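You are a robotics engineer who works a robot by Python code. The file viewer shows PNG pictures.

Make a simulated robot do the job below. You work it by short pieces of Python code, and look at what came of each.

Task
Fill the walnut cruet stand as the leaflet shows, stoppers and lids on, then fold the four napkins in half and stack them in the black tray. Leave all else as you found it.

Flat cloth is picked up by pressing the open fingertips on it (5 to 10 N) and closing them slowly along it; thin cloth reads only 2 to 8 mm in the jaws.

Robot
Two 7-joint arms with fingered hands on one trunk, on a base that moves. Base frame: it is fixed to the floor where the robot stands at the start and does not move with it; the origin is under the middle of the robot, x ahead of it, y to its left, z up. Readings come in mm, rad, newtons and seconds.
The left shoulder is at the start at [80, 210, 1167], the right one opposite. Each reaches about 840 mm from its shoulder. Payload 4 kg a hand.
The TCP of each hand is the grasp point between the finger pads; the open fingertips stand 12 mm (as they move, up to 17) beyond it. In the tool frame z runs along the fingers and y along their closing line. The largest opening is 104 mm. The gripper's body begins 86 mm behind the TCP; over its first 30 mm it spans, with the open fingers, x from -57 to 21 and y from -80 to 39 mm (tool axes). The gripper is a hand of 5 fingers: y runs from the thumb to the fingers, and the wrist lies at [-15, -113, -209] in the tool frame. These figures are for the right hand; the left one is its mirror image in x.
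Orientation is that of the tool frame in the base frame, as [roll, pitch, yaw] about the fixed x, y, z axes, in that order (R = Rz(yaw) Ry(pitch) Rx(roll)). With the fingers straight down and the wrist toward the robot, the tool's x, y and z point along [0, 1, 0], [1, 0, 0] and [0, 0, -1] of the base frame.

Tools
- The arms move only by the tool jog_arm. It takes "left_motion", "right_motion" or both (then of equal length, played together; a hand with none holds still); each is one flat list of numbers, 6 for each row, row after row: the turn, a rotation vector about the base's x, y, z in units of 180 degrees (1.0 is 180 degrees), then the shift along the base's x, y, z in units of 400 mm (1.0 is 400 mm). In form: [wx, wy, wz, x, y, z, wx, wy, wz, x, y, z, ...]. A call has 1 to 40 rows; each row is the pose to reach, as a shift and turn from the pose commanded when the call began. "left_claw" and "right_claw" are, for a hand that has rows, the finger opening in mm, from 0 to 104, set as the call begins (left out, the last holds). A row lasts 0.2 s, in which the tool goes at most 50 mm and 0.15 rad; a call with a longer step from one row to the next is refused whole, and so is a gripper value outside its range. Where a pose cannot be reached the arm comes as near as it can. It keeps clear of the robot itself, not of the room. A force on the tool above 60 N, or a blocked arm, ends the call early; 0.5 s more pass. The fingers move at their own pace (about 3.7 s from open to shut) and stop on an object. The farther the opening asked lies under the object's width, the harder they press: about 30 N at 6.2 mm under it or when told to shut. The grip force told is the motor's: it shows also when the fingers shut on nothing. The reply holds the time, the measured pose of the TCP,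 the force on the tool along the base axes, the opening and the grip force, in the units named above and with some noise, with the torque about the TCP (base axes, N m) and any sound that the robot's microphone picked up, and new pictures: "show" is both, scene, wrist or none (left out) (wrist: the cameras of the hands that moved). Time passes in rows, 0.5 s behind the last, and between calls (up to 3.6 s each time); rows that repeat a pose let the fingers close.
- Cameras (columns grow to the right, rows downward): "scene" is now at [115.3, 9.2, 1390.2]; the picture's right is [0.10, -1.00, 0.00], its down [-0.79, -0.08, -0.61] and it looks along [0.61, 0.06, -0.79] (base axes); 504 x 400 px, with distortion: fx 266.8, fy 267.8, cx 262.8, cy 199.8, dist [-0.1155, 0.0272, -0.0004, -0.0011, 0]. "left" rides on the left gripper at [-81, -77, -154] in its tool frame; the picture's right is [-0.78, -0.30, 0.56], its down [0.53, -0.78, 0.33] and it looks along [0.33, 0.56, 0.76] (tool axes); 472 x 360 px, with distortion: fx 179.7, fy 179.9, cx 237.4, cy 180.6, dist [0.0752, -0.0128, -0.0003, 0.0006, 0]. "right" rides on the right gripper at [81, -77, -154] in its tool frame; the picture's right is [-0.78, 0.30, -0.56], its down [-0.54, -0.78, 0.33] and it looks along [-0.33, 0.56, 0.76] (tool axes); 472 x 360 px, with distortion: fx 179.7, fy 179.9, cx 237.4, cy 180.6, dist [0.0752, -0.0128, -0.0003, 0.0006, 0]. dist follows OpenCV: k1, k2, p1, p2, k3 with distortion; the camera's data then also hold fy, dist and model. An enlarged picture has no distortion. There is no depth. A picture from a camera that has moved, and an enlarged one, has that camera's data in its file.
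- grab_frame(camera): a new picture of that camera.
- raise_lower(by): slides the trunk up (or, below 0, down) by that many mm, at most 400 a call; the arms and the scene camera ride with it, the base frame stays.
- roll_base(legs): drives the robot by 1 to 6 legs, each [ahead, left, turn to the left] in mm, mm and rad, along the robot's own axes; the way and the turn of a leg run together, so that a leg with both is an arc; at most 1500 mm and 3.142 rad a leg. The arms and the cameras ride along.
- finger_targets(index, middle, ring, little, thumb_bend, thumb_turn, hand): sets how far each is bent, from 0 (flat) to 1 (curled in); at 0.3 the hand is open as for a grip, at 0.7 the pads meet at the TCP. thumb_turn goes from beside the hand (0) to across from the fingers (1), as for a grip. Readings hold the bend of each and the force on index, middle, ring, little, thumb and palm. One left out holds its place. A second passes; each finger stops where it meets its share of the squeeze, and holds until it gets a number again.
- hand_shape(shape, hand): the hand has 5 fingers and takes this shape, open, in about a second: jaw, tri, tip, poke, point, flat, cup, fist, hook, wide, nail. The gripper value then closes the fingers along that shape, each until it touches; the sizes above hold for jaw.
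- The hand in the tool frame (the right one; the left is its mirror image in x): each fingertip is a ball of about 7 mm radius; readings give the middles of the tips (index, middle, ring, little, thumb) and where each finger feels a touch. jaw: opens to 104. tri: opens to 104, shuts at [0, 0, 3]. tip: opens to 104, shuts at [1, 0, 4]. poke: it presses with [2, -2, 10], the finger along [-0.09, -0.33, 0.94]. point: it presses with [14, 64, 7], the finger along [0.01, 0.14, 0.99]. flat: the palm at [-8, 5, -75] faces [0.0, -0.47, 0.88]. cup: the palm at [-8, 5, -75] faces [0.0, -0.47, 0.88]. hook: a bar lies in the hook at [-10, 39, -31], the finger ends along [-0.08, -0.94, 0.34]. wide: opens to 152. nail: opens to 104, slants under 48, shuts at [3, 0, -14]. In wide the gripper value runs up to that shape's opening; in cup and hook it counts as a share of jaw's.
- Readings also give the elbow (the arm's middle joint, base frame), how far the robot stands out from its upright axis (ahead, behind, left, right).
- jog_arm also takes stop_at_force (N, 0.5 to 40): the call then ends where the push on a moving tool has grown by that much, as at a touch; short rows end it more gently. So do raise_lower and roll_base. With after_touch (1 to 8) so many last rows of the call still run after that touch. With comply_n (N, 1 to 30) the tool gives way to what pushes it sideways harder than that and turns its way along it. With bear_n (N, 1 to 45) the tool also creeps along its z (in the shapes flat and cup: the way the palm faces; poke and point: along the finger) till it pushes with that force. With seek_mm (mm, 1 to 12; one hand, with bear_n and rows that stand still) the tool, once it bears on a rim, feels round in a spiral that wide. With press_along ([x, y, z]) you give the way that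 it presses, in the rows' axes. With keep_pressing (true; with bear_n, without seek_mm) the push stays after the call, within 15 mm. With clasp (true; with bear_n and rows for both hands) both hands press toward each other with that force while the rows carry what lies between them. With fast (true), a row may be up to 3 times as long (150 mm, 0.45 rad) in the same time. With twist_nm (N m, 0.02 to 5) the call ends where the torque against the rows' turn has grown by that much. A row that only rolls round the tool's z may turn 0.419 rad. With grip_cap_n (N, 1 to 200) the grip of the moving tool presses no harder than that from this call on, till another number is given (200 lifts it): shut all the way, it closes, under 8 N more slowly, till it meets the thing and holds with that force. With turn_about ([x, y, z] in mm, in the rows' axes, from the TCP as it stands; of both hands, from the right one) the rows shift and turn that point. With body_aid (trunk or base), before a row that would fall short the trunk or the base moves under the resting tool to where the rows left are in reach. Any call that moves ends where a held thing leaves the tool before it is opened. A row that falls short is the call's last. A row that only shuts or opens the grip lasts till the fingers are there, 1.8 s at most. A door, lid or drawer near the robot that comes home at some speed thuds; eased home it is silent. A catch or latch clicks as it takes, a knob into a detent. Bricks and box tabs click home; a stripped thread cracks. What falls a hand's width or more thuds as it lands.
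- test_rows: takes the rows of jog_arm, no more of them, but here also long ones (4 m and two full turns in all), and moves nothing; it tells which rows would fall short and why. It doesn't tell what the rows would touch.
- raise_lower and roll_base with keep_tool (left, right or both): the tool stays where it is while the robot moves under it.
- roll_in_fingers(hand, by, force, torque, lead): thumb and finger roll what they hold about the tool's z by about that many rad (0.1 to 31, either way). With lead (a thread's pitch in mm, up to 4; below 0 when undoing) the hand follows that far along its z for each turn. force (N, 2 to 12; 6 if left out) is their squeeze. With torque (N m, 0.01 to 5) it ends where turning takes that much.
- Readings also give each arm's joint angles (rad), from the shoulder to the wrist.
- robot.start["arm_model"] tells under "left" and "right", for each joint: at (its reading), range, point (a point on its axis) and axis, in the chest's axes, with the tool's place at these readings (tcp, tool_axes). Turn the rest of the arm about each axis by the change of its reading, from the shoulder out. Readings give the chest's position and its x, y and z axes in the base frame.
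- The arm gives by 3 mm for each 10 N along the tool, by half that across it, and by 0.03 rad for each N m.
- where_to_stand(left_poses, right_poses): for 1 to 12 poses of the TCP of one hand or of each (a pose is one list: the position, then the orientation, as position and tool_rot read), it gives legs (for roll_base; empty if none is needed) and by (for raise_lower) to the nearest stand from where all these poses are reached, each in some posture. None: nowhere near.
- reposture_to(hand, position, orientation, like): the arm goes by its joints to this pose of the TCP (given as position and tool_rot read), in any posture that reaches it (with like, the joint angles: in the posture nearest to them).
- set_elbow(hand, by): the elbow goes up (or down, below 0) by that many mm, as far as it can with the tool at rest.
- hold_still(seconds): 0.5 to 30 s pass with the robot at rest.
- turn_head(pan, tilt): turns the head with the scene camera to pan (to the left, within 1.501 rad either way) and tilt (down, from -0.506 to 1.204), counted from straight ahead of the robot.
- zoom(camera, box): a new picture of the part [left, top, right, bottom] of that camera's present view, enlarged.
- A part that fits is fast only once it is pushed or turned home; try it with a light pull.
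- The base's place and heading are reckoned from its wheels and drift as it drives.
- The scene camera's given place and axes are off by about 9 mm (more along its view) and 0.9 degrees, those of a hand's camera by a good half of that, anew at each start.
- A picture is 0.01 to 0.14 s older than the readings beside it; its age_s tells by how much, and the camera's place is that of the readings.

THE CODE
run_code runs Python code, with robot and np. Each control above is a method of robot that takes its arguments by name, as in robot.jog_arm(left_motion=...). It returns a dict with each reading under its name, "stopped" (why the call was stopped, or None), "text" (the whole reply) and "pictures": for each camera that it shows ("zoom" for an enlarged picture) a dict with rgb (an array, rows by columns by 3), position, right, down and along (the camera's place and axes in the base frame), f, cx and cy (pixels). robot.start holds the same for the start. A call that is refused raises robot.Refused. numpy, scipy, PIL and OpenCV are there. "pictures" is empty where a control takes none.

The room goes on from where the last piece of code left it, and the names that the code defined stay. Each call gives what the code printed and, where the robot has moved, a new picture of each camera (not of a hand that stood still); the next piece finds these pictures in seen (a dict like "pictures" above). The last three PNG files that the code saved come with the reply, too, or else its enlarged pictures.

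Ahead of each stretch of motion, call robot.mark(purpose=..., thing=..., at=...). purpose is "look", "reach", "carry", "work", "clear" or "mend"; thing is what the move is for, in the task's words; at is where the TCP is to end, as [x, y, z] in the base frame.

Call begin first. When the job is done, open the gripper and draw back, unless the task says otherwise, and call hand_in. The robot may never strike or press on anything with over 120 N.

Request:
begin()

```text
The code runs in /workdir/runs/start0.
clock: 0.0
left_position: [404.3, 240.6, 936.1]
left_tool_rot: [-3.138, 0.0, 1.569]
left_contact_force: [0.0, 0.0, 0.0]
left_moment: [0.0, 0.0, 0.0]
left_gripper_width: 103.7
left_grasp_force: 0.0
left_shape: jaw
left_bend: [0.3, 0.3, 0.3, 0.3, 0.3, 0.97]
left_finger forces: [0.0, 0.0, 0.0, 0.0, 0.1, 0.0]
left_fingertips: [[-6.4, 58.0, 2.8], [10.8, 59.1, 4.1], [28.8, 59.6, -0.4], [43.1, 57.0, -19.2], [-0.5, -59.2, 1.9]]
left_joint angles: [1.267, 0.803, -1.265, 2.278, 0.654, -1.703, 0.541]
left_elbow: [125.0, 418.0, 954.0]
right_position: [538.6, -67.9, 948.5]
right_tool_rot: [-3.14, 0.002, 1.571]
right_contact_force: [0.0, 0.0, 0.0]
right_moment: [0.0, 0.0, 0.0]
right_gripper_width: 103.7
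right_grasp_force: 0.1
right_shape: jaw
right_bend: [0.3, 0.3, 0.3, 0.3, 0.3, 0.97]
right_finger forces: [0.0, 0.0, 0.0, 0.0, 0.0, 0.0]
right_fingertips: [[5.2, 58.2, 3.4], [-10.6, 59.2, 4.3], [-27.9, 59.1, -0.1], [-42.6, 56.8, -18.7], [-0.8, -58.8, 2.5]]
right_joint angles: [-0.202, 0.709, -0.201, 1.702, -0.108, -1.796, 0.339]
right_elbow: [257.0, -178.0, 926.0]
trunk travel left (down, up): [-542.0, 298.0]
robot x, y, heading: [2.1, -0.4, -0.001]
stands out: [620.0, 270.0, 490.0, 280.0]
chest position: [2.6, 1.0, 1166.5]
chest axes: [[1.0, 0.0, -0.0023], [0.0, 1.0, -0.0008], [0.0023, 0.0008, 1.0]]
head pan, tilt: [0.098, 0.913]
at 0 s; pictures: scene, right, left
```

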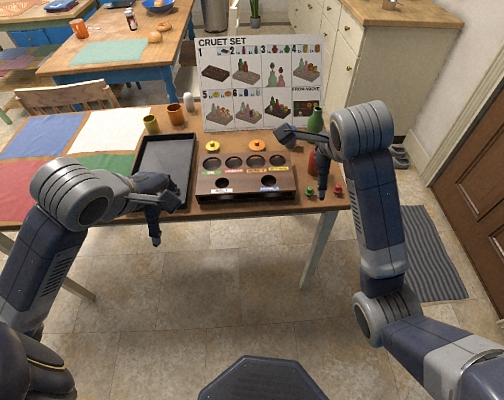

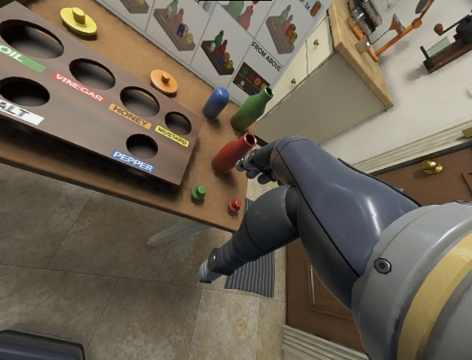

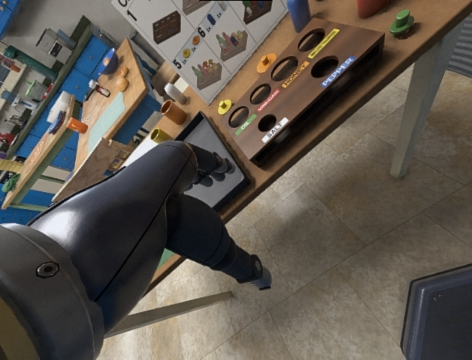

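```python
import pprint
print(robot.start.keys())
pprint.pprint(robot.start['arm_model'])
for k,v in robot.start['pictures'].items():
    print(k,{a:(b if a!='rgb' else b.shape) for a,b in v.items()})
from PIL import Image
z=robot.zoom(camera='scene',box=[190,30,330,140])
print({a:(b if a!='rgb' else b.shape) for a,b in z['pictures']['zoom'].items()})
z=robot.zoom(camera='scene',box=[190,100,360,220])
z=robot.zoom(camera='scene',box=[0,80,210,240])
```

```text
dict_keys(['stopped', 'text', 'clock', 'left_position', 'left_tool_rot', 'left_contact_force', 'left_moment', 'left_gripper_width', 'left_grasp_force', 'left_shape', 'left_bend', 'left_finger forces', 'left_fingertips', 'left_joint angles', 'left_elbow', 'right_position', 'right_tool_rot', 'right_contact_force', 'right_moment', 'right_gripper_width', 'right_grasp_force', 'right_shape', 'right_bend', 'right_finger forces', 'right_fingertips', 'right_joint angles', 'right_elbow', 'trunk travel left (down, up)', 'robot x, y, heading', 'stands out', 'chest position', 'chest axes', 'head pan, tilt', 'pictures', 'arm_model'])
{'left': {'at': [1.26711,
                 0.80372,
                 -1.26449,
                 2.27853,
                 0.6545,
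                 -1.70274,
                 0.54053],
          'axis': [[-0.0023, -0.0008, 1.0],
                   [0.9543, -0.299, 0.0019],
                   [-0.2168, -0.6876, 0.693],
                   [0.0914, -0.7211, -0.6868],
                   [-0.5976, 0.512, -0.6171],
                   [-0.4124, -0.8562, -0.3111],
                   [-0.603, 0.0006, 0.7978]],
          'point': [[77.2, 209.0, 70.4],
                    [77.4, 209.0, 0.4],
                    [96.9, 270.9, -61.9],
                    [123.0, 417.0, -211.8],
                    [164.4, 358.5, -144.9],
                    [286.3, 254.1, -19.0],
                    [328.5, 254.0, -74.9]],
          'range': [[-1.8675, 1.8675],
                    [-1.15192, 2.16421],
                    [-2.56563, 2.56563],
                    [0.03491, 2.56563],
                    [-2.86234, 2.86234],
                    [-2.00713, 2.00713],
                    [-3.00197, 3.00197]],
          'slides': [False, False, False, False, False, False, False],
          'tcp': [400.0, 239.0, -228.1],
          'tool_axes': [[0.0023, 1.0, 0.0009],
                        [1.0, -0.0023, 0.0015],
                        [0.0015, 0.0009, -1.0]]},
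 'right': {'at': [-0.20263,
                  0.70825,
                  -0.20089,
                  1.70222,
                  -0.10786,
                  -1.79507,
                  0.33912],
           'axis': [[0.0023, 0.0008, -1.0],
                    [0.2013, -0.9795, -0.0004],
                    [0.639, 0.1316, -0.7579],
                    [0.3454, -0.9295, 0.1298],
                    [0.5977, 0.3245, 0.7332],
                    [0.2655, -0.943, 0.2009],
                    [0.6046, 0.0005, -0.7965]],
           'point': [[77.2, -211.0, 70.1],
                     [77.4, -211.0, 0.1],
                     [134.9, -199.1, -68.1],
                     [255.3, -178.4, -240.1],
                     [298.2, -150.8, -156.3],
                     [420.1, -84.6, -6.8],
                     [462.5, -84.5, -62.5]],
           'range': [[-1.8675, 1.8675],
                     [-1.15192, 2.16421],
                     [-2.56563, 2.56563],
                     [0.03491, 2.56563],
                     [-2.86234, 2.86234],
                     [-2.00713, 2.00713],
                     [-3.00197, 3.00197]],
           'slides': [False, False, False, False, False, False, False],
           'tcp': [534.3, -69.5, -215.6],
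           'tool_axes': [[-0.0005, 1.0, 0.0003],
                         [1.0, 0.0005, 0.0035],
                         [0.0035, 0.0003, -1.0]]}}
scene {'position': array([ 115.3,    9.2, 1390.2]), 'right': array([ 9.710e-02, -9.953e-01,  6.000e-04]), 'down': array([-0.789 , -0.0774, -0.6095]), 'along': array([ 0.6066,  0.0587, -0.7928]), 'f': 266.8, 'cx': 262.8, 'cy': 199.8, 'fy': 267.8, 'dist': array([-0.1155,  0.0272, -0.0004, -0.0011,  0.    ]), 'model': 'radial', 'age_s': 0.033, 'rgb': (400, 504, 3)}
right {'position': array([ 461.7,   13.1, 1102.7]), 'right': array([ 0.2955, -0.776 ,  0.5573]), 'down': array([-0.7777, -0.5342, -0.3314]), 'along': array([ 0.5549, -0.3355, -0.7613]), 'f': 179.7, 'cx': 237.4, 'cy': 180.6, 'fy': 179.9, 'dist': array([ 0.0752, -0.0128, -0.0003,  0.0006,  0.    ]), 'model': 'radial', 'age_s': 0.052, 'rgb': (360, 472, 3)}
left {'position': array([ 327. ,  159.9, 1090.5]), 'right': array([-0.3007, -0.7751, -0.5557]), 'down': array([-0.7757,  0.5377, -0.3303]), 'along': array([ 0.5548,  0.3318, -0.763 ]), 'f': 179.7, 'cx': 237.4, 'cy': 180.6, 'fy': 179.9, 'dist': array([ 0.0752, -0.0128, -0.0003,  0.0006,  0.    ]), 'model': 'radial', 'age_s': 0.031, 'rgb': (360, 472, 3)}
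{'position': array([ 115.3,    9.2, 1390.2]), 'right': array([ 9.710e-02, -9.953e-01,  6.000e-04]), 'down': array([-0.789 , -0.0774, -0.6095]), 'along': array([ 0.6066,  0.0587, -0.7928]), 'f': 889.9, 'cx': 261.2, 'cy': 595.1, 'age_s': 0.033, 'rgb': (396, 504, 3)}
at 0 s; pictures: 002_zoom.png, 003_zoom.png, 004_zoom.png
```

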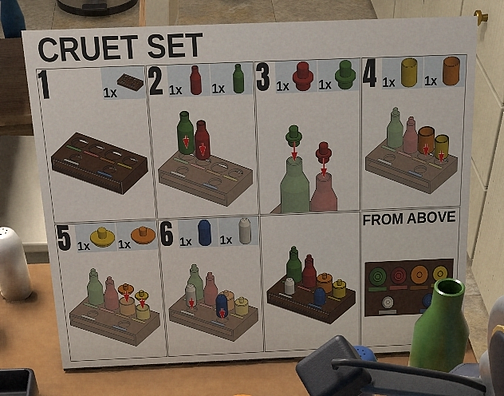

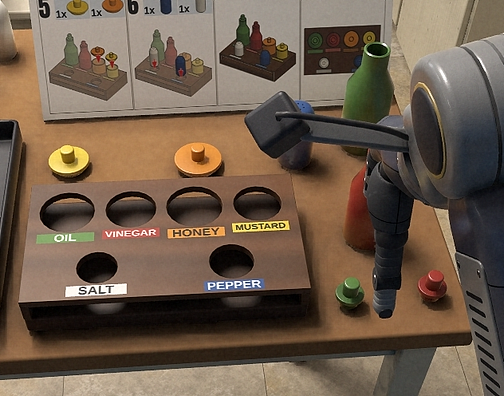

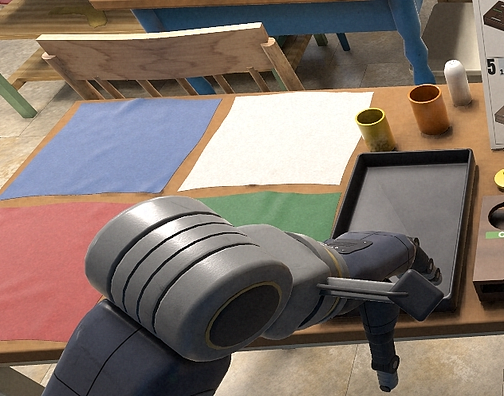

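```python
z=robot.zoom(camera='scene',box=[195,42,265,92])
z=robot.zoom(camera='scene',box=[257,42,327,92])
z=robot.zoom(camera='scene',box=[257,85,327,135])
```

```text
at 0 s; pictures: 005_zoom.png, 006_zoom.png, 007_zoom.png
```

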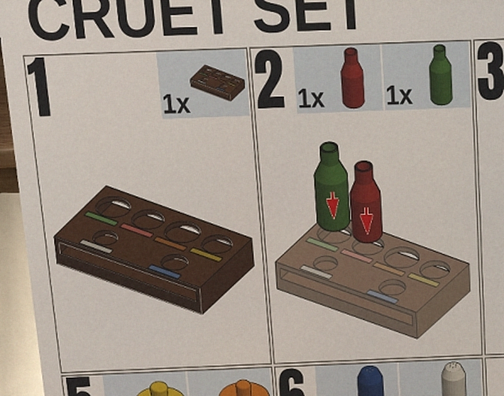

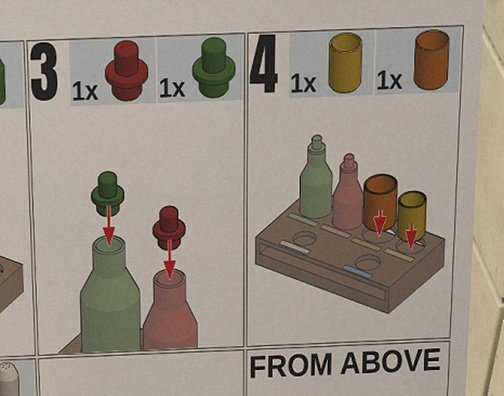

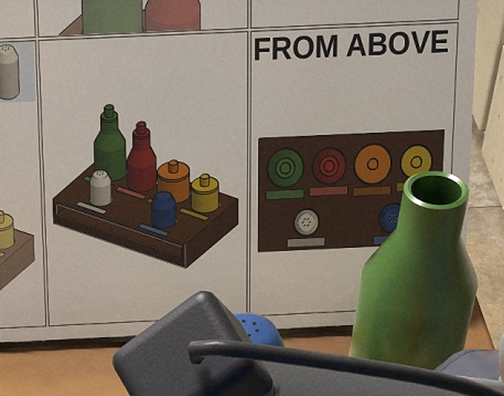

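```python
z=robot.zoom(camera='scene',box=[195,85,265,135])
z=robot.zoom(camera='right',box=[140,50,300,230])
z=robot.zoom(camera='left',box=[130,50,290,170])
```

```text
at 0 s; pictures: 008_zoom.png, 009_zoom.png, 010_zoom.png
```

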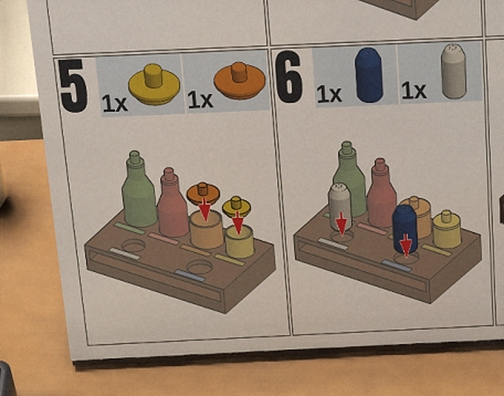

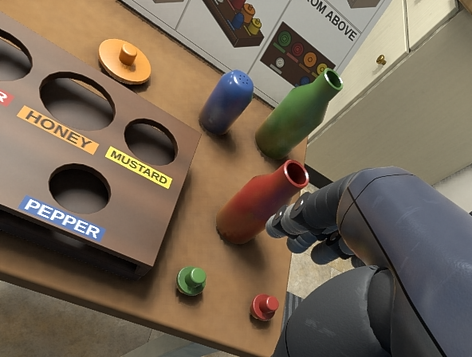

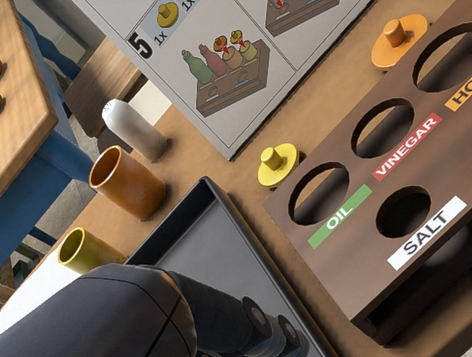

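```python
import cv2, pickle, os
from scipy.spatial.transform import Rotation as Rot
from scipy.optimize import least_squares
np.set_printoptions(precision=2,suppress=True,linewidth=160)
def K_(p):
    return np.array([[p['f'],0,p['cx']],[0,p.get('fy',p['f']),p['cy']],[0,0,1.]])
def axes(p): return np.array([p['right'],p['down'],p['along']],float)
def ray(p,uv):
    d=np.array(p.get('dist',np.zeros(5)),float)
    n=cv2.undistortPointsIter(np.array([[uv]],float),K_(p),d,None,None,(3,50,1e-9))[0,0]
    v=axes(p).T@np.array([n[0],n[1],1.]); return np.array(p['position'],float),v/np.linalg.norm(v)
def proj(p,X):
    X=np.atleast_2d(np.array(X,float)); c=(X-np.array(p['position']))@axes(p).T
    d=np.array(p.get('dist',np.zeros(5)),float)
    uv,_=cv2.projectPoints(c,np.zeros(3),np.zeros(3),K_(p),d); return uv[:,0]
def onz(p,uv,z):
    o,v=ray(p,uv); return o+v*(z-o[2])/v[2]
def tri(*obs):
    A=np.zeros((3,3));b=np.zeros(3);rs=[ray(p,uv) for p,uv in obs]
    for o,v in rs:
        M=np.eye(3)-np.outer(v,v);A+=M;b+=M@o
    X=np.linalg.solve(A,b)
    return X,[round(float(np.linalg.norm(np.cross(X-o,v))),1) for o,v in rs]
def zm(cam,box): return robot.zoom(camera=cam,box=[float(b) for b in box])['pictures']['zoom']
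def save(img,name,s=1):
    im=Image.fromarray(np.ascontiguousarray(img).astype(np.uint8))
    if s!=1: im=im.resize((int(im.width*s),int(im.height*s)),Image.LANCZOS)
    im.save(name)
def mosaic(cam,box,zoomf=5):
    """pinhole picture of the box, stitched from enlarged tiles"""
    W,H=(504,400) if cam=='scene' else (472,360)
    tw,th=W/zoomf,H/zoomf
    l,t,r,b=box
    nx=max(1,int(np.ceil((r-l-tw)/(tw*0.8)))+1); ny=max(1,int(np.ceil((b-t-th)/(th*0.8)))+1)
    tiles=[]
    for y in np.linspace(t,max(t,b-th),ny):
        for x in np.linspace(l,max(l,r-tw),nx):
            x=min(x,W-tw);y=min(y,H-th)
            tiles.append(zm(cam,[x,y,x+tw,y+th]))
    f=(266.8 if cam=='scene' else 179.7)*zoomf
    ext=np.array([[(0-q['cx'])/q['f'],(0-q['cy'])/q['f'],(q['rgb'].shape[1]-1-q['cx'])/q['f'],(q['rgb'].shape[0]-1-q['cy'])/q['f']] for q in tiles])
    x0,y0=ext[:,0].min(),ext[:,1].min();x1,y1=ext[:,2].max(),ext[:,3].max()
    w,h=int((x1-x0)*f),int((y1-y0)*f);cx,cy=-x0*f,-y0*f
    acc=np.zeros((h,w,3));ws=np.zeros((h,w))
    for q in tiles:
        s=f/q['f'];M=np.array([[s,0,cx-s*q['cx']],[0,s,cy-s*q['cy']]])
        hh,ww=q['rgb'].shape[:2]
        wt=np.outer(np.minimum(np.arange(hh),np.arange(hh)[::-1])+.01,np.minimum(np.arange(ww),np.arange(ww)[::-1])+.01)
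        wi=cv2.warpAffine(wt,M,(w,h));acc+=cv2.warpAffine(q['rgb'].astype(float),M,(w,h),borderMode=cv2.BORDER_REPLICATE)*wi[...,None];ws+=wi
    out={k:tiles[0][k] for k in('position','right','down','along')}
    out.update(f=f,cx=cx,cy=cy,rgb=(acc/np.maximum(ws,1e-9)[...,None]).astype(np.uint8),cam=cam)
    return out
S0=mosaic('scene',[130,80,360,220],5)
R0=mosaic('right',[0,0,290,230],5)
L0=mosaic('left',[130,0,430,190],5)
for n,q in(('S0',S0),('R0',R0),('L0',L0)):
    save(q['rgb'],n+'.png');print(n,q['rgb'].shape,q['position'],q['cx'],q['cy'])
```

```text
S0 (730, 1213, 3) [ 115.3    9.2 1390.2] 701.7294403892944 626.8609894566099
R0 (1095, 1381, 3) [ 461.7   13.1 1102.7] 1119.5518594153052 850.9126001067806
L0 (896, 1451, 3) [ 327.   159.9 1090.5] 530.1918972990997 850.9126001067806
at 0 s; pictures: S0.png, R0.png, L0.png
```

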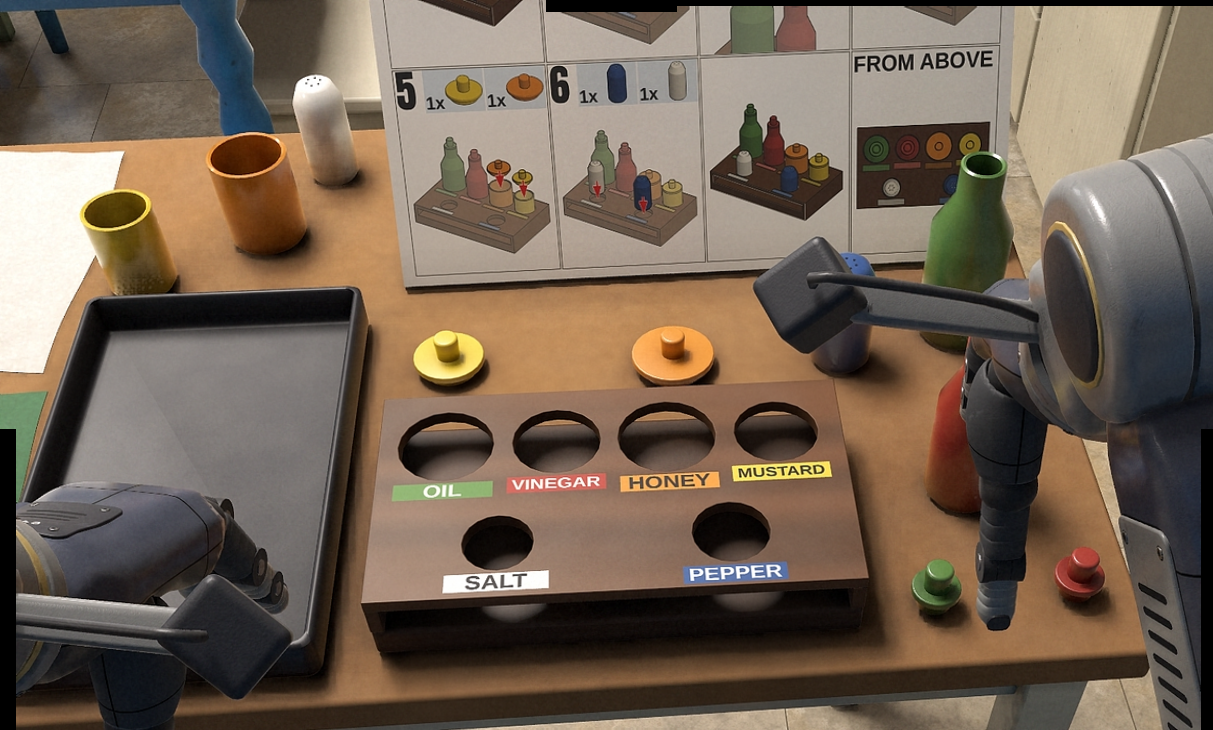

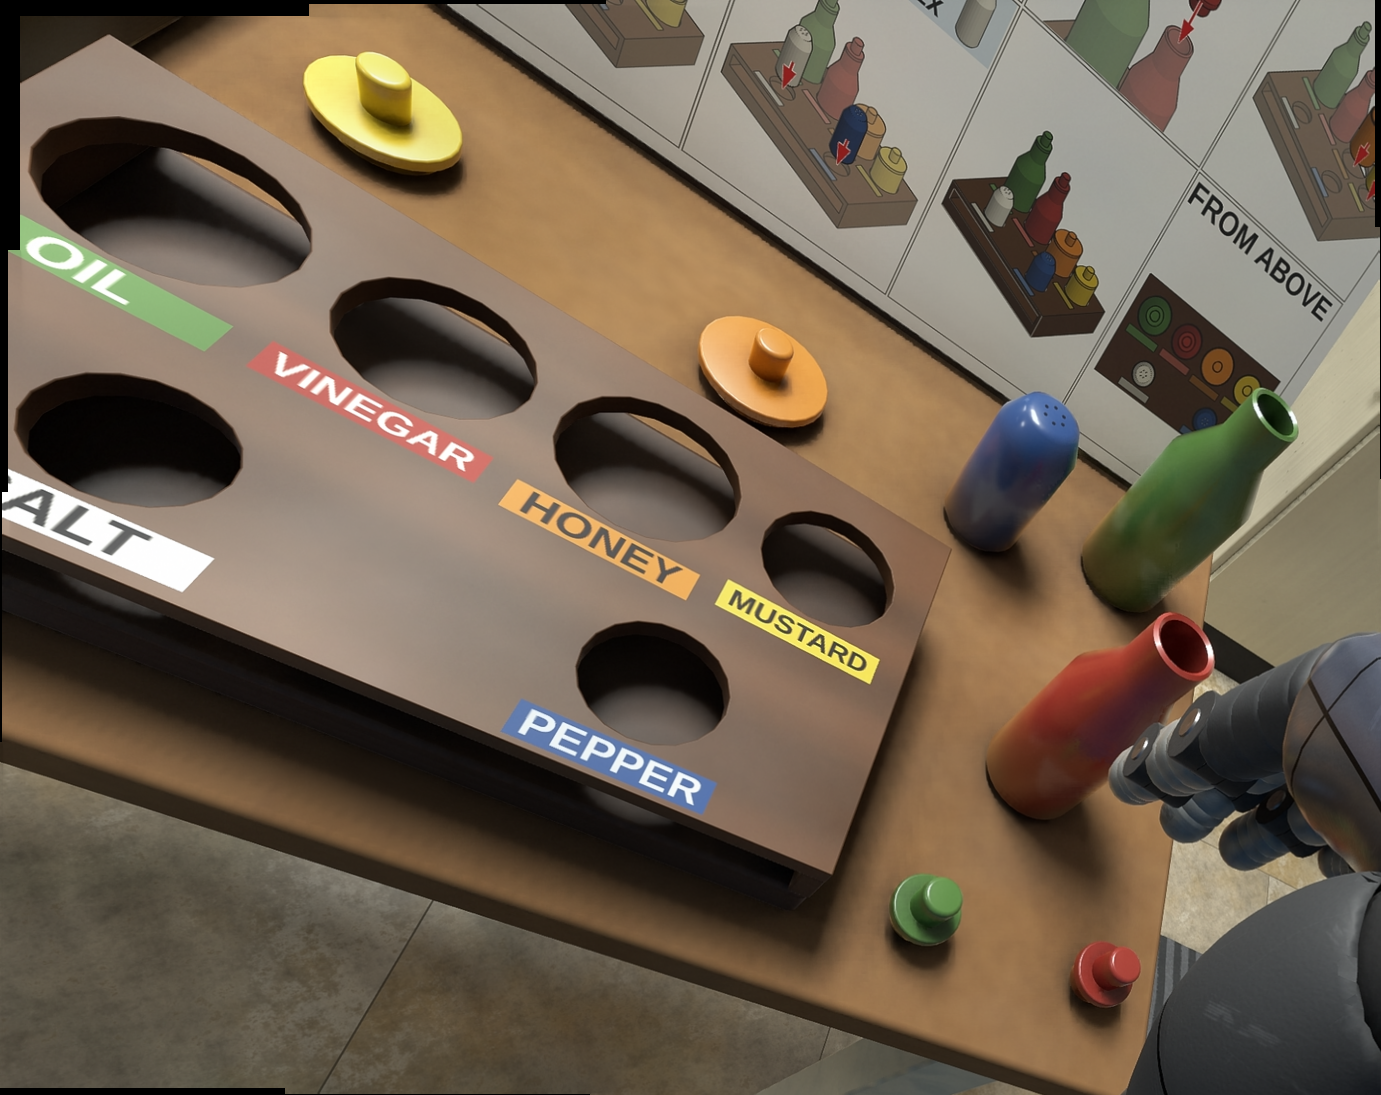

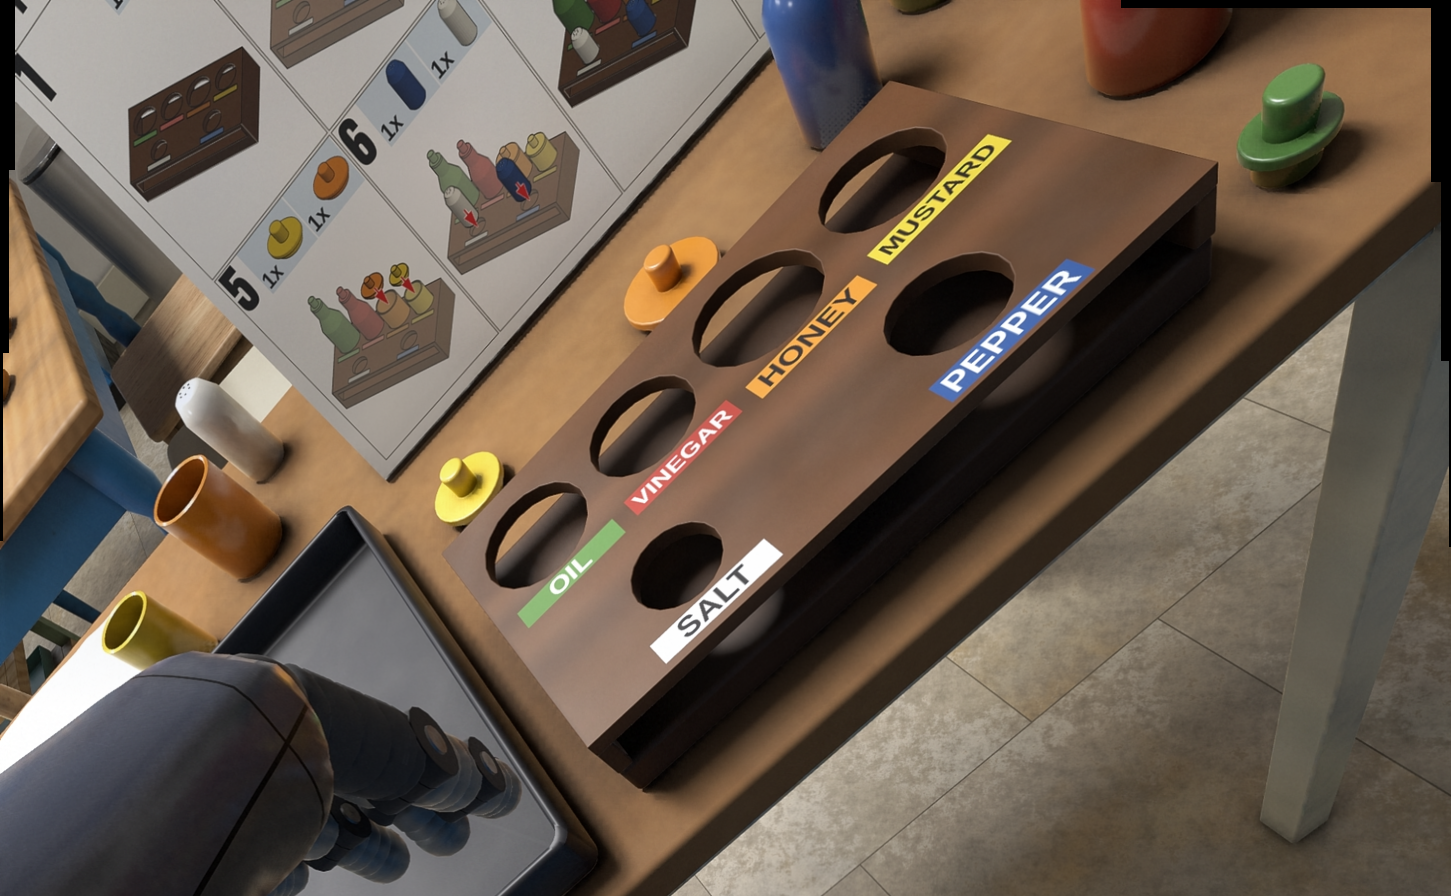

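```python
F={ # name: (S0,R0,L0)
'cBL':((385,401),(109,35),(442,551)),'cBR':((833,379),(951,549),(888,81)),'cFR':((868,578),(833,874),(1218,162)),'cFL':((362,604),None,(589,747)),
'pTL':((684,566),(519,700),(928,390)),'pTR':((786,561),(717,783),(1075,260)),'pBR':((789,580),(704,814),(1093,267)),'pBL':((684,584),(501,730),(945,403)),
'sTL':((444,575),None,(650,646)),'sTR':((548,570),(214,559),(765,539)),'sBR':((549,588),(185,592),(782,554)),'sBL':((442,593),None,(666,663)),
'mTL':((732,465),(729,580),(867,257)),'mTR':((830,461),(879,657),(991,135)),'mBR':((832,477),(871,683),(1011,141)),'mBL':((733,481),(715,605),(884,264)),
'hTL':((620,476),(517,480),(746,388)),'hTR':((718,471),(700,572),(859,276)),'hBR':((720,487),(688,599),(877,284)),'hBL':((620,492),(499,505),(761,398)),
'oTR':((492,481),(232,327),(612,519)),'oBR':((492,497),(208,351),(626,531)),'oTL':((393,486),None,(517,614)),'oBL':((391,502),None,(530,628)),
'ylid':((446,339),(383,70),(453,469)),'olid':((673,334),(774,341),(659,256)),'gst':((939,569),(943,894),(1294,83)),'rst':((1086,556),(1124,963),None),
'gb':((984,165),(1276,415),None),'salt':((313,81),None,(186,394)),'oj':((248,154),None,(181,492)),'yj':((117,210),None,(125,624)),'pep':((853,262),(1055,413),None),
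'leafL':((406,289),None,(389,480)),
}
for k,v in F.items():
    ob=[(p,uv) for p,uv in zip((S0,R0,L0),v) if uv]
    X,e=tri(*ob)
    s=''
    if v[1] and v[2]: s=str(tri((R0,v[1]),(L0,v[2])))
    print(k,X,e,s)
```

```text
cBL [683.13 255.61 841.64] [2.5, 2.2, 3.1] (array([683.3 , 257.15, 840.28]), [2.3, 2.3])
cBR [734.79  -1.15 833.45] [10.6, 10.6, 2.6] (array([716.81,   7.61, 845.43]), [3.6, 3.6])
cFR [587.49 -27.46 827.97] [8.9, 11.2, 2.9] (array([579.18, -18.45, 839.71]), [5.6, 5.6])
cFL [549.63 237.89 819.33] [0.0, 0.0] 
pTL [578.93  71.95 837.03] [8.2, 8.4, 3.3] (array([576.47,  76.29, 840.2 ]), [4.6, 4.6])
pTR [589.3   17.3  834.01] [8.4, 10.5, 4.5] (array([583.91,  23.11, 840.55]), [6.4, 6.4])
pBR [580.04  15.4  832.18] [8.9, 10.2, 1.9] (array([574.7 ,  21.8 , 840.77]), [4.9, 4.9])
pBL [569.92  70.85 834.61] [8.2, 8.2, 2.0] (array([567.64,  75.15, 838.82]), [4.0, 4.0])
sTL [575.   197.95 817.89] [0.4, 0.4] 
sTR [568.58 141.4  838.51] [5.0, 6.4, 3.5] (array([568.56, 144.01, 838.8 ]), [4.5, 4.5])
sBR [558.34 139.7  837.12] [5.6, 6.7, 2.9] (array([558.36, 142.47, 838.07]), [4.3, 4.3])
sBL [560.01 195.4  820.93] [0.2, 0.2] 
mTL [654.16  52.58 837.27] [8.7, 8.2, 3.8] (array([648.4 ,  57.39, 841.48]), [4.3, 4.3])
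mTR [666.4   -2.11 833.59] [10.1, 11.3, 3.9] (array([654.35,   6.1 , 843.94]), [5.6, 5.6])
mBR [656.21  -4.15 832.28] [9.7, 10.7, 2.7] (array([645.16,   3.91, 842.75]), [4.9, 4.9])
mBL [642.74  51.05 837.52] [8.6, 8.0, 2.8] (array([637.49,  55.92, 842.14]), [3.7, 3.7])
hTL [637.06 113.07 840.49] [6.7, 6.1, 4.2] (array([635.59, 116.39, 840.77]), [4.0, 4.0])
hTR [647.9   59.81 838.67] [8.4, 8.6, 4.4] (array([643.06,  64.31, 842.34]), [5.1, 5.1])
hBR [637.7   57.69 837.52] [8.2, 8.3, 3.5] (array([633.22,  62.23, 841.57]), [4.5, 4.5])
hBL [626.61 111.49 839.85] [6.4, 6.1, 3.5] (array([625.43, 114.72, 840.57]), [3.7, 3.7])
oTR [626.5  182.06 840.88] [3.9, 4.2, 3.8] (array([626.95, 184.54, 839.53]), [3.4, 3.4])
oBR [616.41 180.16 839.87] [3.8, 4.8, 3.5] (array([617.03, 182.57, 838.93]), [3.7, 3.7])
oTL [639.9  242.62 817.22] [0.3, 0.3] 
oBL [624.1  239.2  820.38] [0.6, 0.6] 
ylid [758.38 239.33 823.46] [5.4, 2.9, 4.6] (array([756.47, 240.94, 822.15]), [2.7, 2.7])
olid [775.92 100.18 823.17] [9.7, 7.4, 5.1] (array([766.32, 103.81, 826.76]), [3.5, 3.5])
gst [612.4  -68.52 809.71] [9.3, 12.6, 3.8] (array([599.46, -55.32, 826.6 ]), [6.1, 6.1])
rst [ 663.17 -167.41  764.45] [9.1, 9.1] 
gb [1001.19 -108.48  822.39] [6.4, 6.4] 
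salt [1030.59  395.15  838.01] [0.4, 0.4] 
oj [945.52 422.94 828.85] [0.5, 0.5] 
yj [874.61 496.25 825.54] [0.6, 0.6] 
pep [757.68  -4.73 901.38] [12.7, 12.7] 
leafL [879.64 299.51 767.84] [1.0, 1.0]
at 0 s; pictures: none, as the robot has not moved
```

```python
def Rm(rpy): return Rot.from_euler('xyz',rpy).as_matrix()
st=robot.start
def tipsW(st,h): return np.array(st[h+'_position'])+np.array(st[h+'_fingertips'])@Rm(st[h+'_tool_rot']).T
def draw_balls(p,Xs,r=7,img=None,col=(255,0,0)):
    img=p['rgb'].copy() if img is None else img
    for X in Xs:
        d=X-np.array(p['position']);n=d/np.linalg.norm(d);a=np.cross(n,[0.3,0.2,1]);a/=np.linalg.norm(a);b=np.cross(n,a)
        t=np.linspace(0,2*np.pi,40)
        uv=proj(p,X+r*(np.outer(np.cos(t),a)+np.outer(np.sin(t),b)))
        cv2.polylines(img,[np.round(uv*16).astype(np.int32)],True,col,1,cv2.LINE_AA,4)
    return img
Sa=zm('scene',[120,180,200,255]);Sb=zm('scene',[290,150,360,210])
Ra=zm('right',[180,130,300,300]);La=zm('left',[180,140,300,300])
Ra=mosaic('right',[185,130,290,295],6);La=mosaic('left',[185,135,290,300],6)
save(np.hstack([draw_balls(Sa,tipsW(st,'left'))[:390],draw_balls(Sb,tipsW(st,'right'))[:390]]),'a.png',1.5)
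save(draw_balls(Ra,tipsW(st,'right')),'b.png');save(draw_balls(La,tipsW(st,'left')),'c.png')
print(Sa['rgb'].shape,Sb['rgb'].shape,Ra['rgb'].shape,La['rgb'].shape)
print(proj(Sa,tipsW(st,'left')),proj(Sb,tipsW(st,'right')),proj(Ra,tipsW(st,'right')),proj(La,tipsW(st,'left')))
```

```text
(396, 504, 3) (396, 504, 3) (972, 628, 3) (970, 628, 3)
[[348.68  74.49]
 [311.37  71.32]
 [268.1   60.59]
 [219.29  34.14]
 [240.63 311.99]] [[160.5   50.03]
 [203.08  52.79]
 [252.51  47.28]
 [304.03  15.98]
 [184.67 295.36]] [[367.25 240.99]
 [423.08 280.49]
 [496.53 317.54]
 [609.23 335.19]
 [187.33 862.14]] [[261.51 207.59]
 [201.75 251.46]
 [125.23 288.12]
 [ 13.39 305.81]
 [445.95 830.17]]
at 0 s; pictures: a.png, b.png, c.png
```

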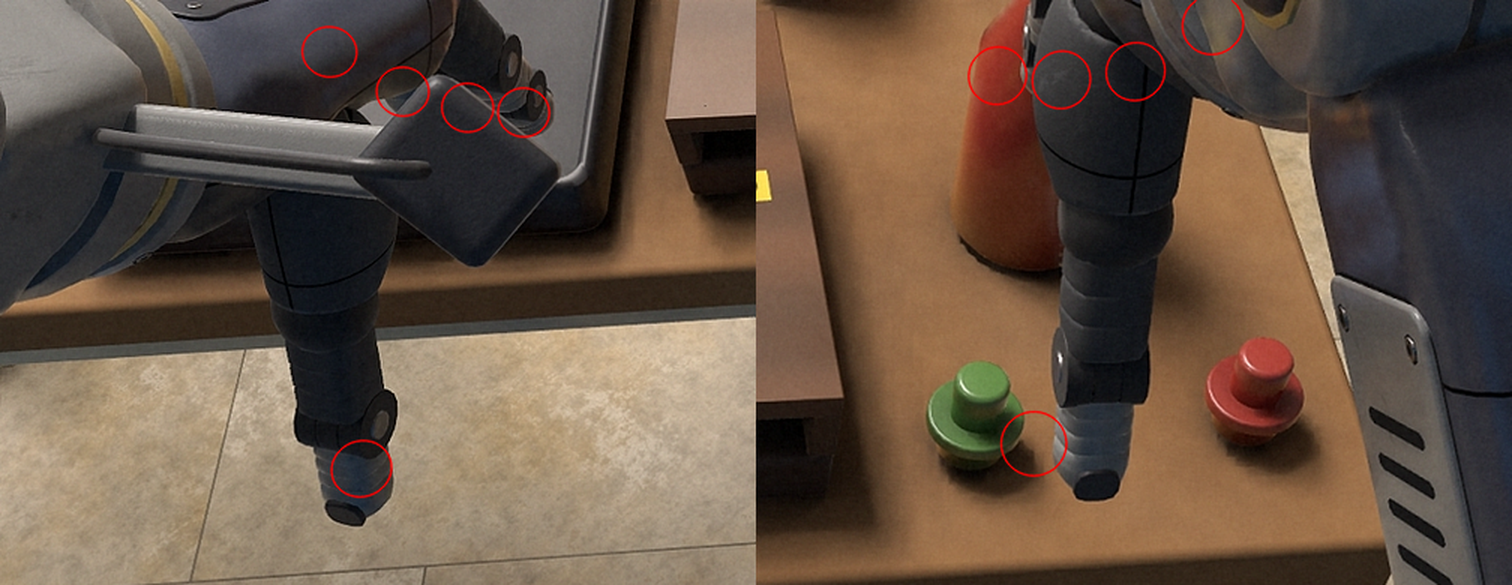

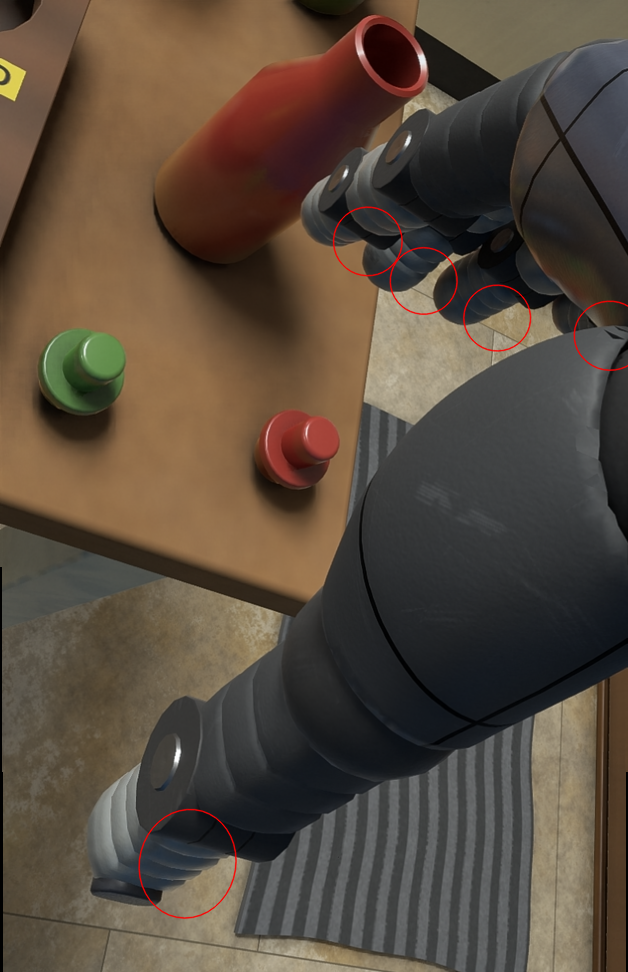

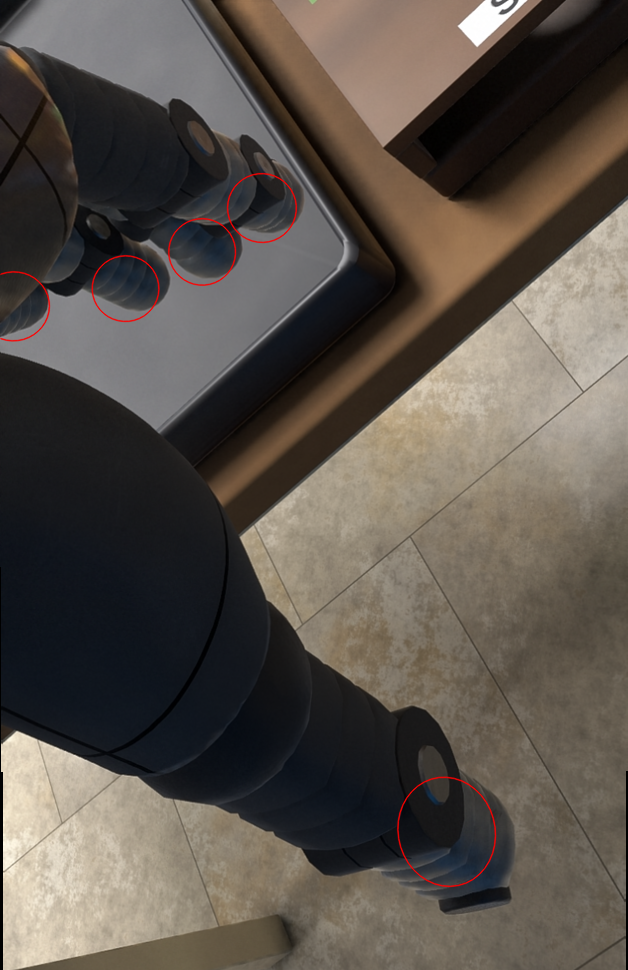

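```python
for q,c in((Sa,'scene'),(Sb,'scene'),(Ra,'right'),(La,'left')): q['cam']=c
CAL={c:np.zeros(6) for c in('scene','left','right')}
SERR={0:np.zeros(3)}
def cor(p,cal=None,serr=None):
    cal=CAL if cal is None else cal; serr=SERR if serr is None else serr
    e=cal[p['cam']];A=axes(p)
    U,_,Vt=np.linalg.svd(A);A=U@Vt
    pos=np.array(p['position'],float)+A.T@e[:3];A=Rot.from_rotvec(np.radians(e[3:])).as_matrix()@A
    s=serr.get(p.get('stand',0),np.zeros(3))
    if np.any(s):
        Rz=Rot.from_euler('z',np.radians(s[2])).as_matrix();pos=Rz@(pos-np.array([650,100,0]))+np.array([650+s[0],100+s[1],0]);A=A@Rz.T
    q=dict(p);q.update(position=pos,right=A[0],down=A[1],along=A[2]);return q
def pj(q,X):
    c=(np.atleast_2d(X)-q['position'])@axes(q).T
    return np.c_[q['f']*c[:,0]/c[:,2]+q['cx'],q['f']*c[:,1]/c[:,2]+q['cy']]
OBS=[] # (pic,name,uv,sigma)
for k,v in F.items():
    for p,uv in zip((S0,R0,L0),v):
        if uv: OBS.append((p,k,np.array(uv,float),1.0 if len(k)==3 and k[1] in 'TBF' else 2.5))
FIX=[] # (pic,X,uv,sigma)
tr,tl=tipsW(st,'right'),tipsW(st,'left')
for X,uv in zip(tr,[(333,212),(395,258),(466,292),(585,312),(137,845)]): FIX.append((Ra,X,np.array(uv,float),7))
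for X,uv in zip(tl,[(268,203),(208,246),(136,281),(18,303),(465,835)]): FIX.append((La,X,np.array(uv,float),7))
FIX+= [(Sa,tl[4],np.array([237,325.]),4),(Sb,tr[4],np.array([224,308.]),4),(Sa,tl[0],np.array([351,67.]),6)]
def istop(k): return (len(k)==3 and k[1] in 'TBF') or k.startswith('T_')
PTS={};ZTOP=840.
def BA(verbose=True):
    global ZTOP
    names=sorted({o[1] for o in OBS});cams=['scene','left','right'];stands=sorted(k for k in SERR if k!=0)
    for n in names:
        if n not in PTS:
            ob=[(cor(o[0]),o[2]) for o in OBS if o[1]==n]
            PTS[n]=onz(ob[0][0],ob[0][1],ZTOP) if istop(n) else tri(*ob)[0]
    x0=np.r_[np.concatenate([CAL[c] for c in cams]),ZTOP,np.concatenate([SERR[s] for s in stands]+[[]]),np.concatenate([PTS[n] for n in names])]
    idx={n:i for i,n in enumerate(names)};top=np.array([istop(n) for n in names]);no=19+3*len(stands)
    groups={}
    for o in OBS: groups.setdefault(id(o[0]),[]).append(o)
    G=[(g[0][0],np.array([idx[o[1]] for o in g]),np.array([o[2] for o in g]),np.array([o[3] for o in g])) for g in groups.values()]
    def un(x): return {c:x[6*i:6*i+6] for i,c in enumerate(cams)},{s:x[19+3*i:22+3*i] for i,s in enumerate(stands)},x[no:].reshape(-1,3)
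    def res(x):
        cal,se,P=un(x);r=[]
        for p,ii,uv,s in G: r.append(((pj(cor(p,cal,se),P[ii])-uv)/s[:,None]).ravel())
        for p,X,uv,s in FIX: r.append((pj(cor(p,cal,{}),X)[0]-uv)/s)
        r.append((P[top,2]-x[18])/0.15)
        for c in cams: r.append(cal[c]/(np.array([6,6,10,.7,.7,.7]) if c=='scene' else np.array([4,4,5,.45,.45,.45])))
        for s in stands: r.append(se[s]/np.array([20,20,1.5]))
        return np.concatenate(r)
    sol=least_squares(res,x0,loss='soft_l1',f_scale=2.0,x_scale='jac')
    cal,se,P=un(sol.x);CAL.update(cal);SERR.update(se);ZTOP=sol.x[18]
    for n in names: PTS[n]=P[idx[n]]
    if verbose:
        cov=np.linalg.inv(sol.jac.T@sol.jac);sd=np.sqrt(np.diag(cov))
        for i,c in enumerate(cams): print(c,CAL[c],'sd',sd[6*i:6*i+6])
        print('ztop',round(ZTOP,2),'sd',round(sd[18],2),'stands',{s:SERR[s] for s in stands})
        for p,ii,uv,s in G: print(p['cam'],len(ii),'rms px',round(float(np.sqrt(np.mean((pj(cor(p),P[ii])-uv)**2))),2),end='; ')
        print()
    return sol
sol=BA()
for n in PTS: print(n,PTS[n])
for p,X,uv,s in FIX: print(pj(cor(p),X)[0]-uv)
```

```text
scene [-2.14 -5.44 21.13  0.33  0.54  0.26] sd [2.52 2.73 1.82 0.24 0.21 0.15]
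left [-2.2   0.3   5.01  0.22  0.05  0.41] sd [0.84 0.9  1.37 0.18 0.19 0.13]
right [ 5.5   5.61  2.64 -0.26 -0.29  0.02] sd [0.98 0.94 1.46 0.23 0.24 0.18]
ztop 824.01 sd 2.32 stands {}
scene 34 rms px 0.82; right 25 rms px 0.82; left 31 rms px 1.37; 
cBL [699.82 266.41 824.03]
cBR [744.89   1.03 824.  ]
cFL [546.02 240.22 824.01]
cFR [591.59 -25.49 824.01]
gb [854.65 -79.42 903.5 ]
gst [613.79 -64.94 809.63]
hBL [640.06 115.68 824.  ]
hBR [649.82  60.1  824.  ]
hTL [651.3  117.62 824.01]
hTR [661.34  62.51 824.03]
leafL [854.2  299.14 780.7 ]
mBL [654.82  53.23 824.02]
mBR [664.2   -2.38 824.  ]
mTL [666.29  54.98 823.98]
mTR [675.51  -0.4  824.03]
oBL [618.91 242.23 824.02]
oBR [629.35 186.87 823.99]
oTL [631.08 244.67 824.01]
oTR [640.33 189.24 824.02]
oj [916.93 417.49 838.14]
olid [797.05 105.3  804.77]
pBL [577.68  73.06 823.97]
pBR [586.96  16.89 824.04]
pTL [588.31  74.66 824.05]
pTR [597.64  18.84 824.04]
pep [825.33  -3.88 849.49]
rst [ 632.2  -145.86  808.09]
sBL [557.62 199.37 824.02]
sBR [567.25 144.   824.  ]
sTL [569.57 201.32 824.01]
sTR [578.55 146.12 824.04]
salt [997.02 391.23 847.23]
yj [850.79 488.03 834.01]
ylid [780.1  250.7  803.59]
[2.27 5.35]
[-2.52  0.15]
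[0.96 3.92]
[-5.35  0.51]
[ 3.56 -6.14]
[ 4.81 -2.84]
[ 3.06 -1.31]
[-3.51  0.64]
[ 0.29 -4.15]
[-2.37  7.56]
[ 0.53 -0.55]
[-2.11 -5.15]
[0.6 9.7]
at 0 s; pictures: none, as the robot has not moved
```

```python
def setframe():
    global O,YAW,EU,EV,RT
    O=PTS['cFL'].copy();O[2]=0
    d=(PTS['cFL']-PTS['cFR']+PTS['cBL']-PTS['cBR']);YAW=np.arctan2(d[1],d[0])-np.pi/2
    EU=np.array([np.cos(YAW),np.sin(YAW),0]);EV=np.array([-np.sin(YAW),np.cos(YAW),0]);RT=np.c_[EU,EV,[0,0,1]]
setframe()
def W(t): return O+np.array(t,float)@RT.T
def T(w): return (np.array(w,float)-O)@RT
def rect(p,z,u0,u1,v0,v1,s=1.,grid=None,corr=True):
    q=cor(p) if corr else p
    us=np.arange(u1,u0,-1/s);vs=np.arange(v1,v0,-1/s)
    V,U=np.meshgrid(vs,us);X=W(np.c_[U.ravel(),V.ravel(),np.full(U.size,z)])
    c=(X-q['position'])@axes(q).T
    if 'dist' in q:
        x,y=c[:,0]/c[:,2],c[:,1]/c[:,2];r2=x*x+y*y;k=q['dist'];g=1+k[0]*r2+k[1]*r2*r2
        uv=np.c_[q['f']*(x*g+2*k[2]*x*y+k[3]*(r2+2*x*x))+q['cx'],q['fy']*(y*g+k[2]*(r2+2*y*y)+2*k[3]*x*y)+q['cy']]
    else: uv=pj(q,X)
    uv[c[:,2]<10]=-99
    img=cv2.remap(q['rgb'],uv[:,0].reshape(U.shape).astype(np.float32),uv[:,1].reshape(U.shape).astype(np.float32),cv2.INTER_LINEAR)
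    if grid:
        ov=img.copy()
        for u in np.arange(np.ceil(u0/grid)*grid,u1,grid):
            y=int(round((u1-u)*s));cv2.line(ov,(0,y),(img.shape[1],y),(0,255,255),1);cv2.putText(img,str(int(u)),(2,y-2),0,0.4,(255,255,0),1);cv2.putText(ov,str(int(u)),(2,y-2),0,0.4,(255,255,0),1)
        for v in np.arange(np.ceil(v0/grid)*grid,v1,grid):
            x=int(round((v1-v)*s));cv2.line(ov,(x,0),(x,img.shape[0]),(0,255,255),1);cv2.putText(img,str(int(v)),(x+2,12),0,0.4,(255,255,0),1);cv2.putText(ov,str(int(v)),(x+2,12),0,0.4,(255,255,0),1)
        img=cv2.addWeighted(img,0.65,ov,0.35,0)
    return img
Sfull=mosaic('scene',[0,0,504,400],2.5)
save(rect(Sfull,779,-150,620,-500,950,1.0,50),'a.png')
save(np.vstack([rect(p,ZTOP,-10,165,-280,10,3.0,20) for p in(S0,R0)]),'b.png')
save(Sfull['rgb'],'c.png')
print(np.degrees(YAW))
for n in PTS:
    if not istop(n) or n[0]=='c': print(n,T(PTS[n]))
```

```text
9.685114429522436
cBL [156.01  -0.05 824.03]
cBR [ 155.79 -269.24  824.  ]
cFL [  0.     0.   824.01]
cFR [   0.22 -269.59  824.01]
gb [ 250.45 -367.01  903.5 ]
gst [  15.46 -312.21  809.63]
leafL [313.69   6.23 780.7 ]
oj [395.44 112.35 838.14]
olid [ 224.75 -175.23  804.77]
pep [ 234.26 -287.61  849.49]
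rst [  20.   -395.08  808.09]
salt [469.98  72.98 847.23]
yj [342.11 193.01 834.01]
ylid [232.5  -29.05 803.59]
at 0 s; pictures: a.png, b.png, c.png
```

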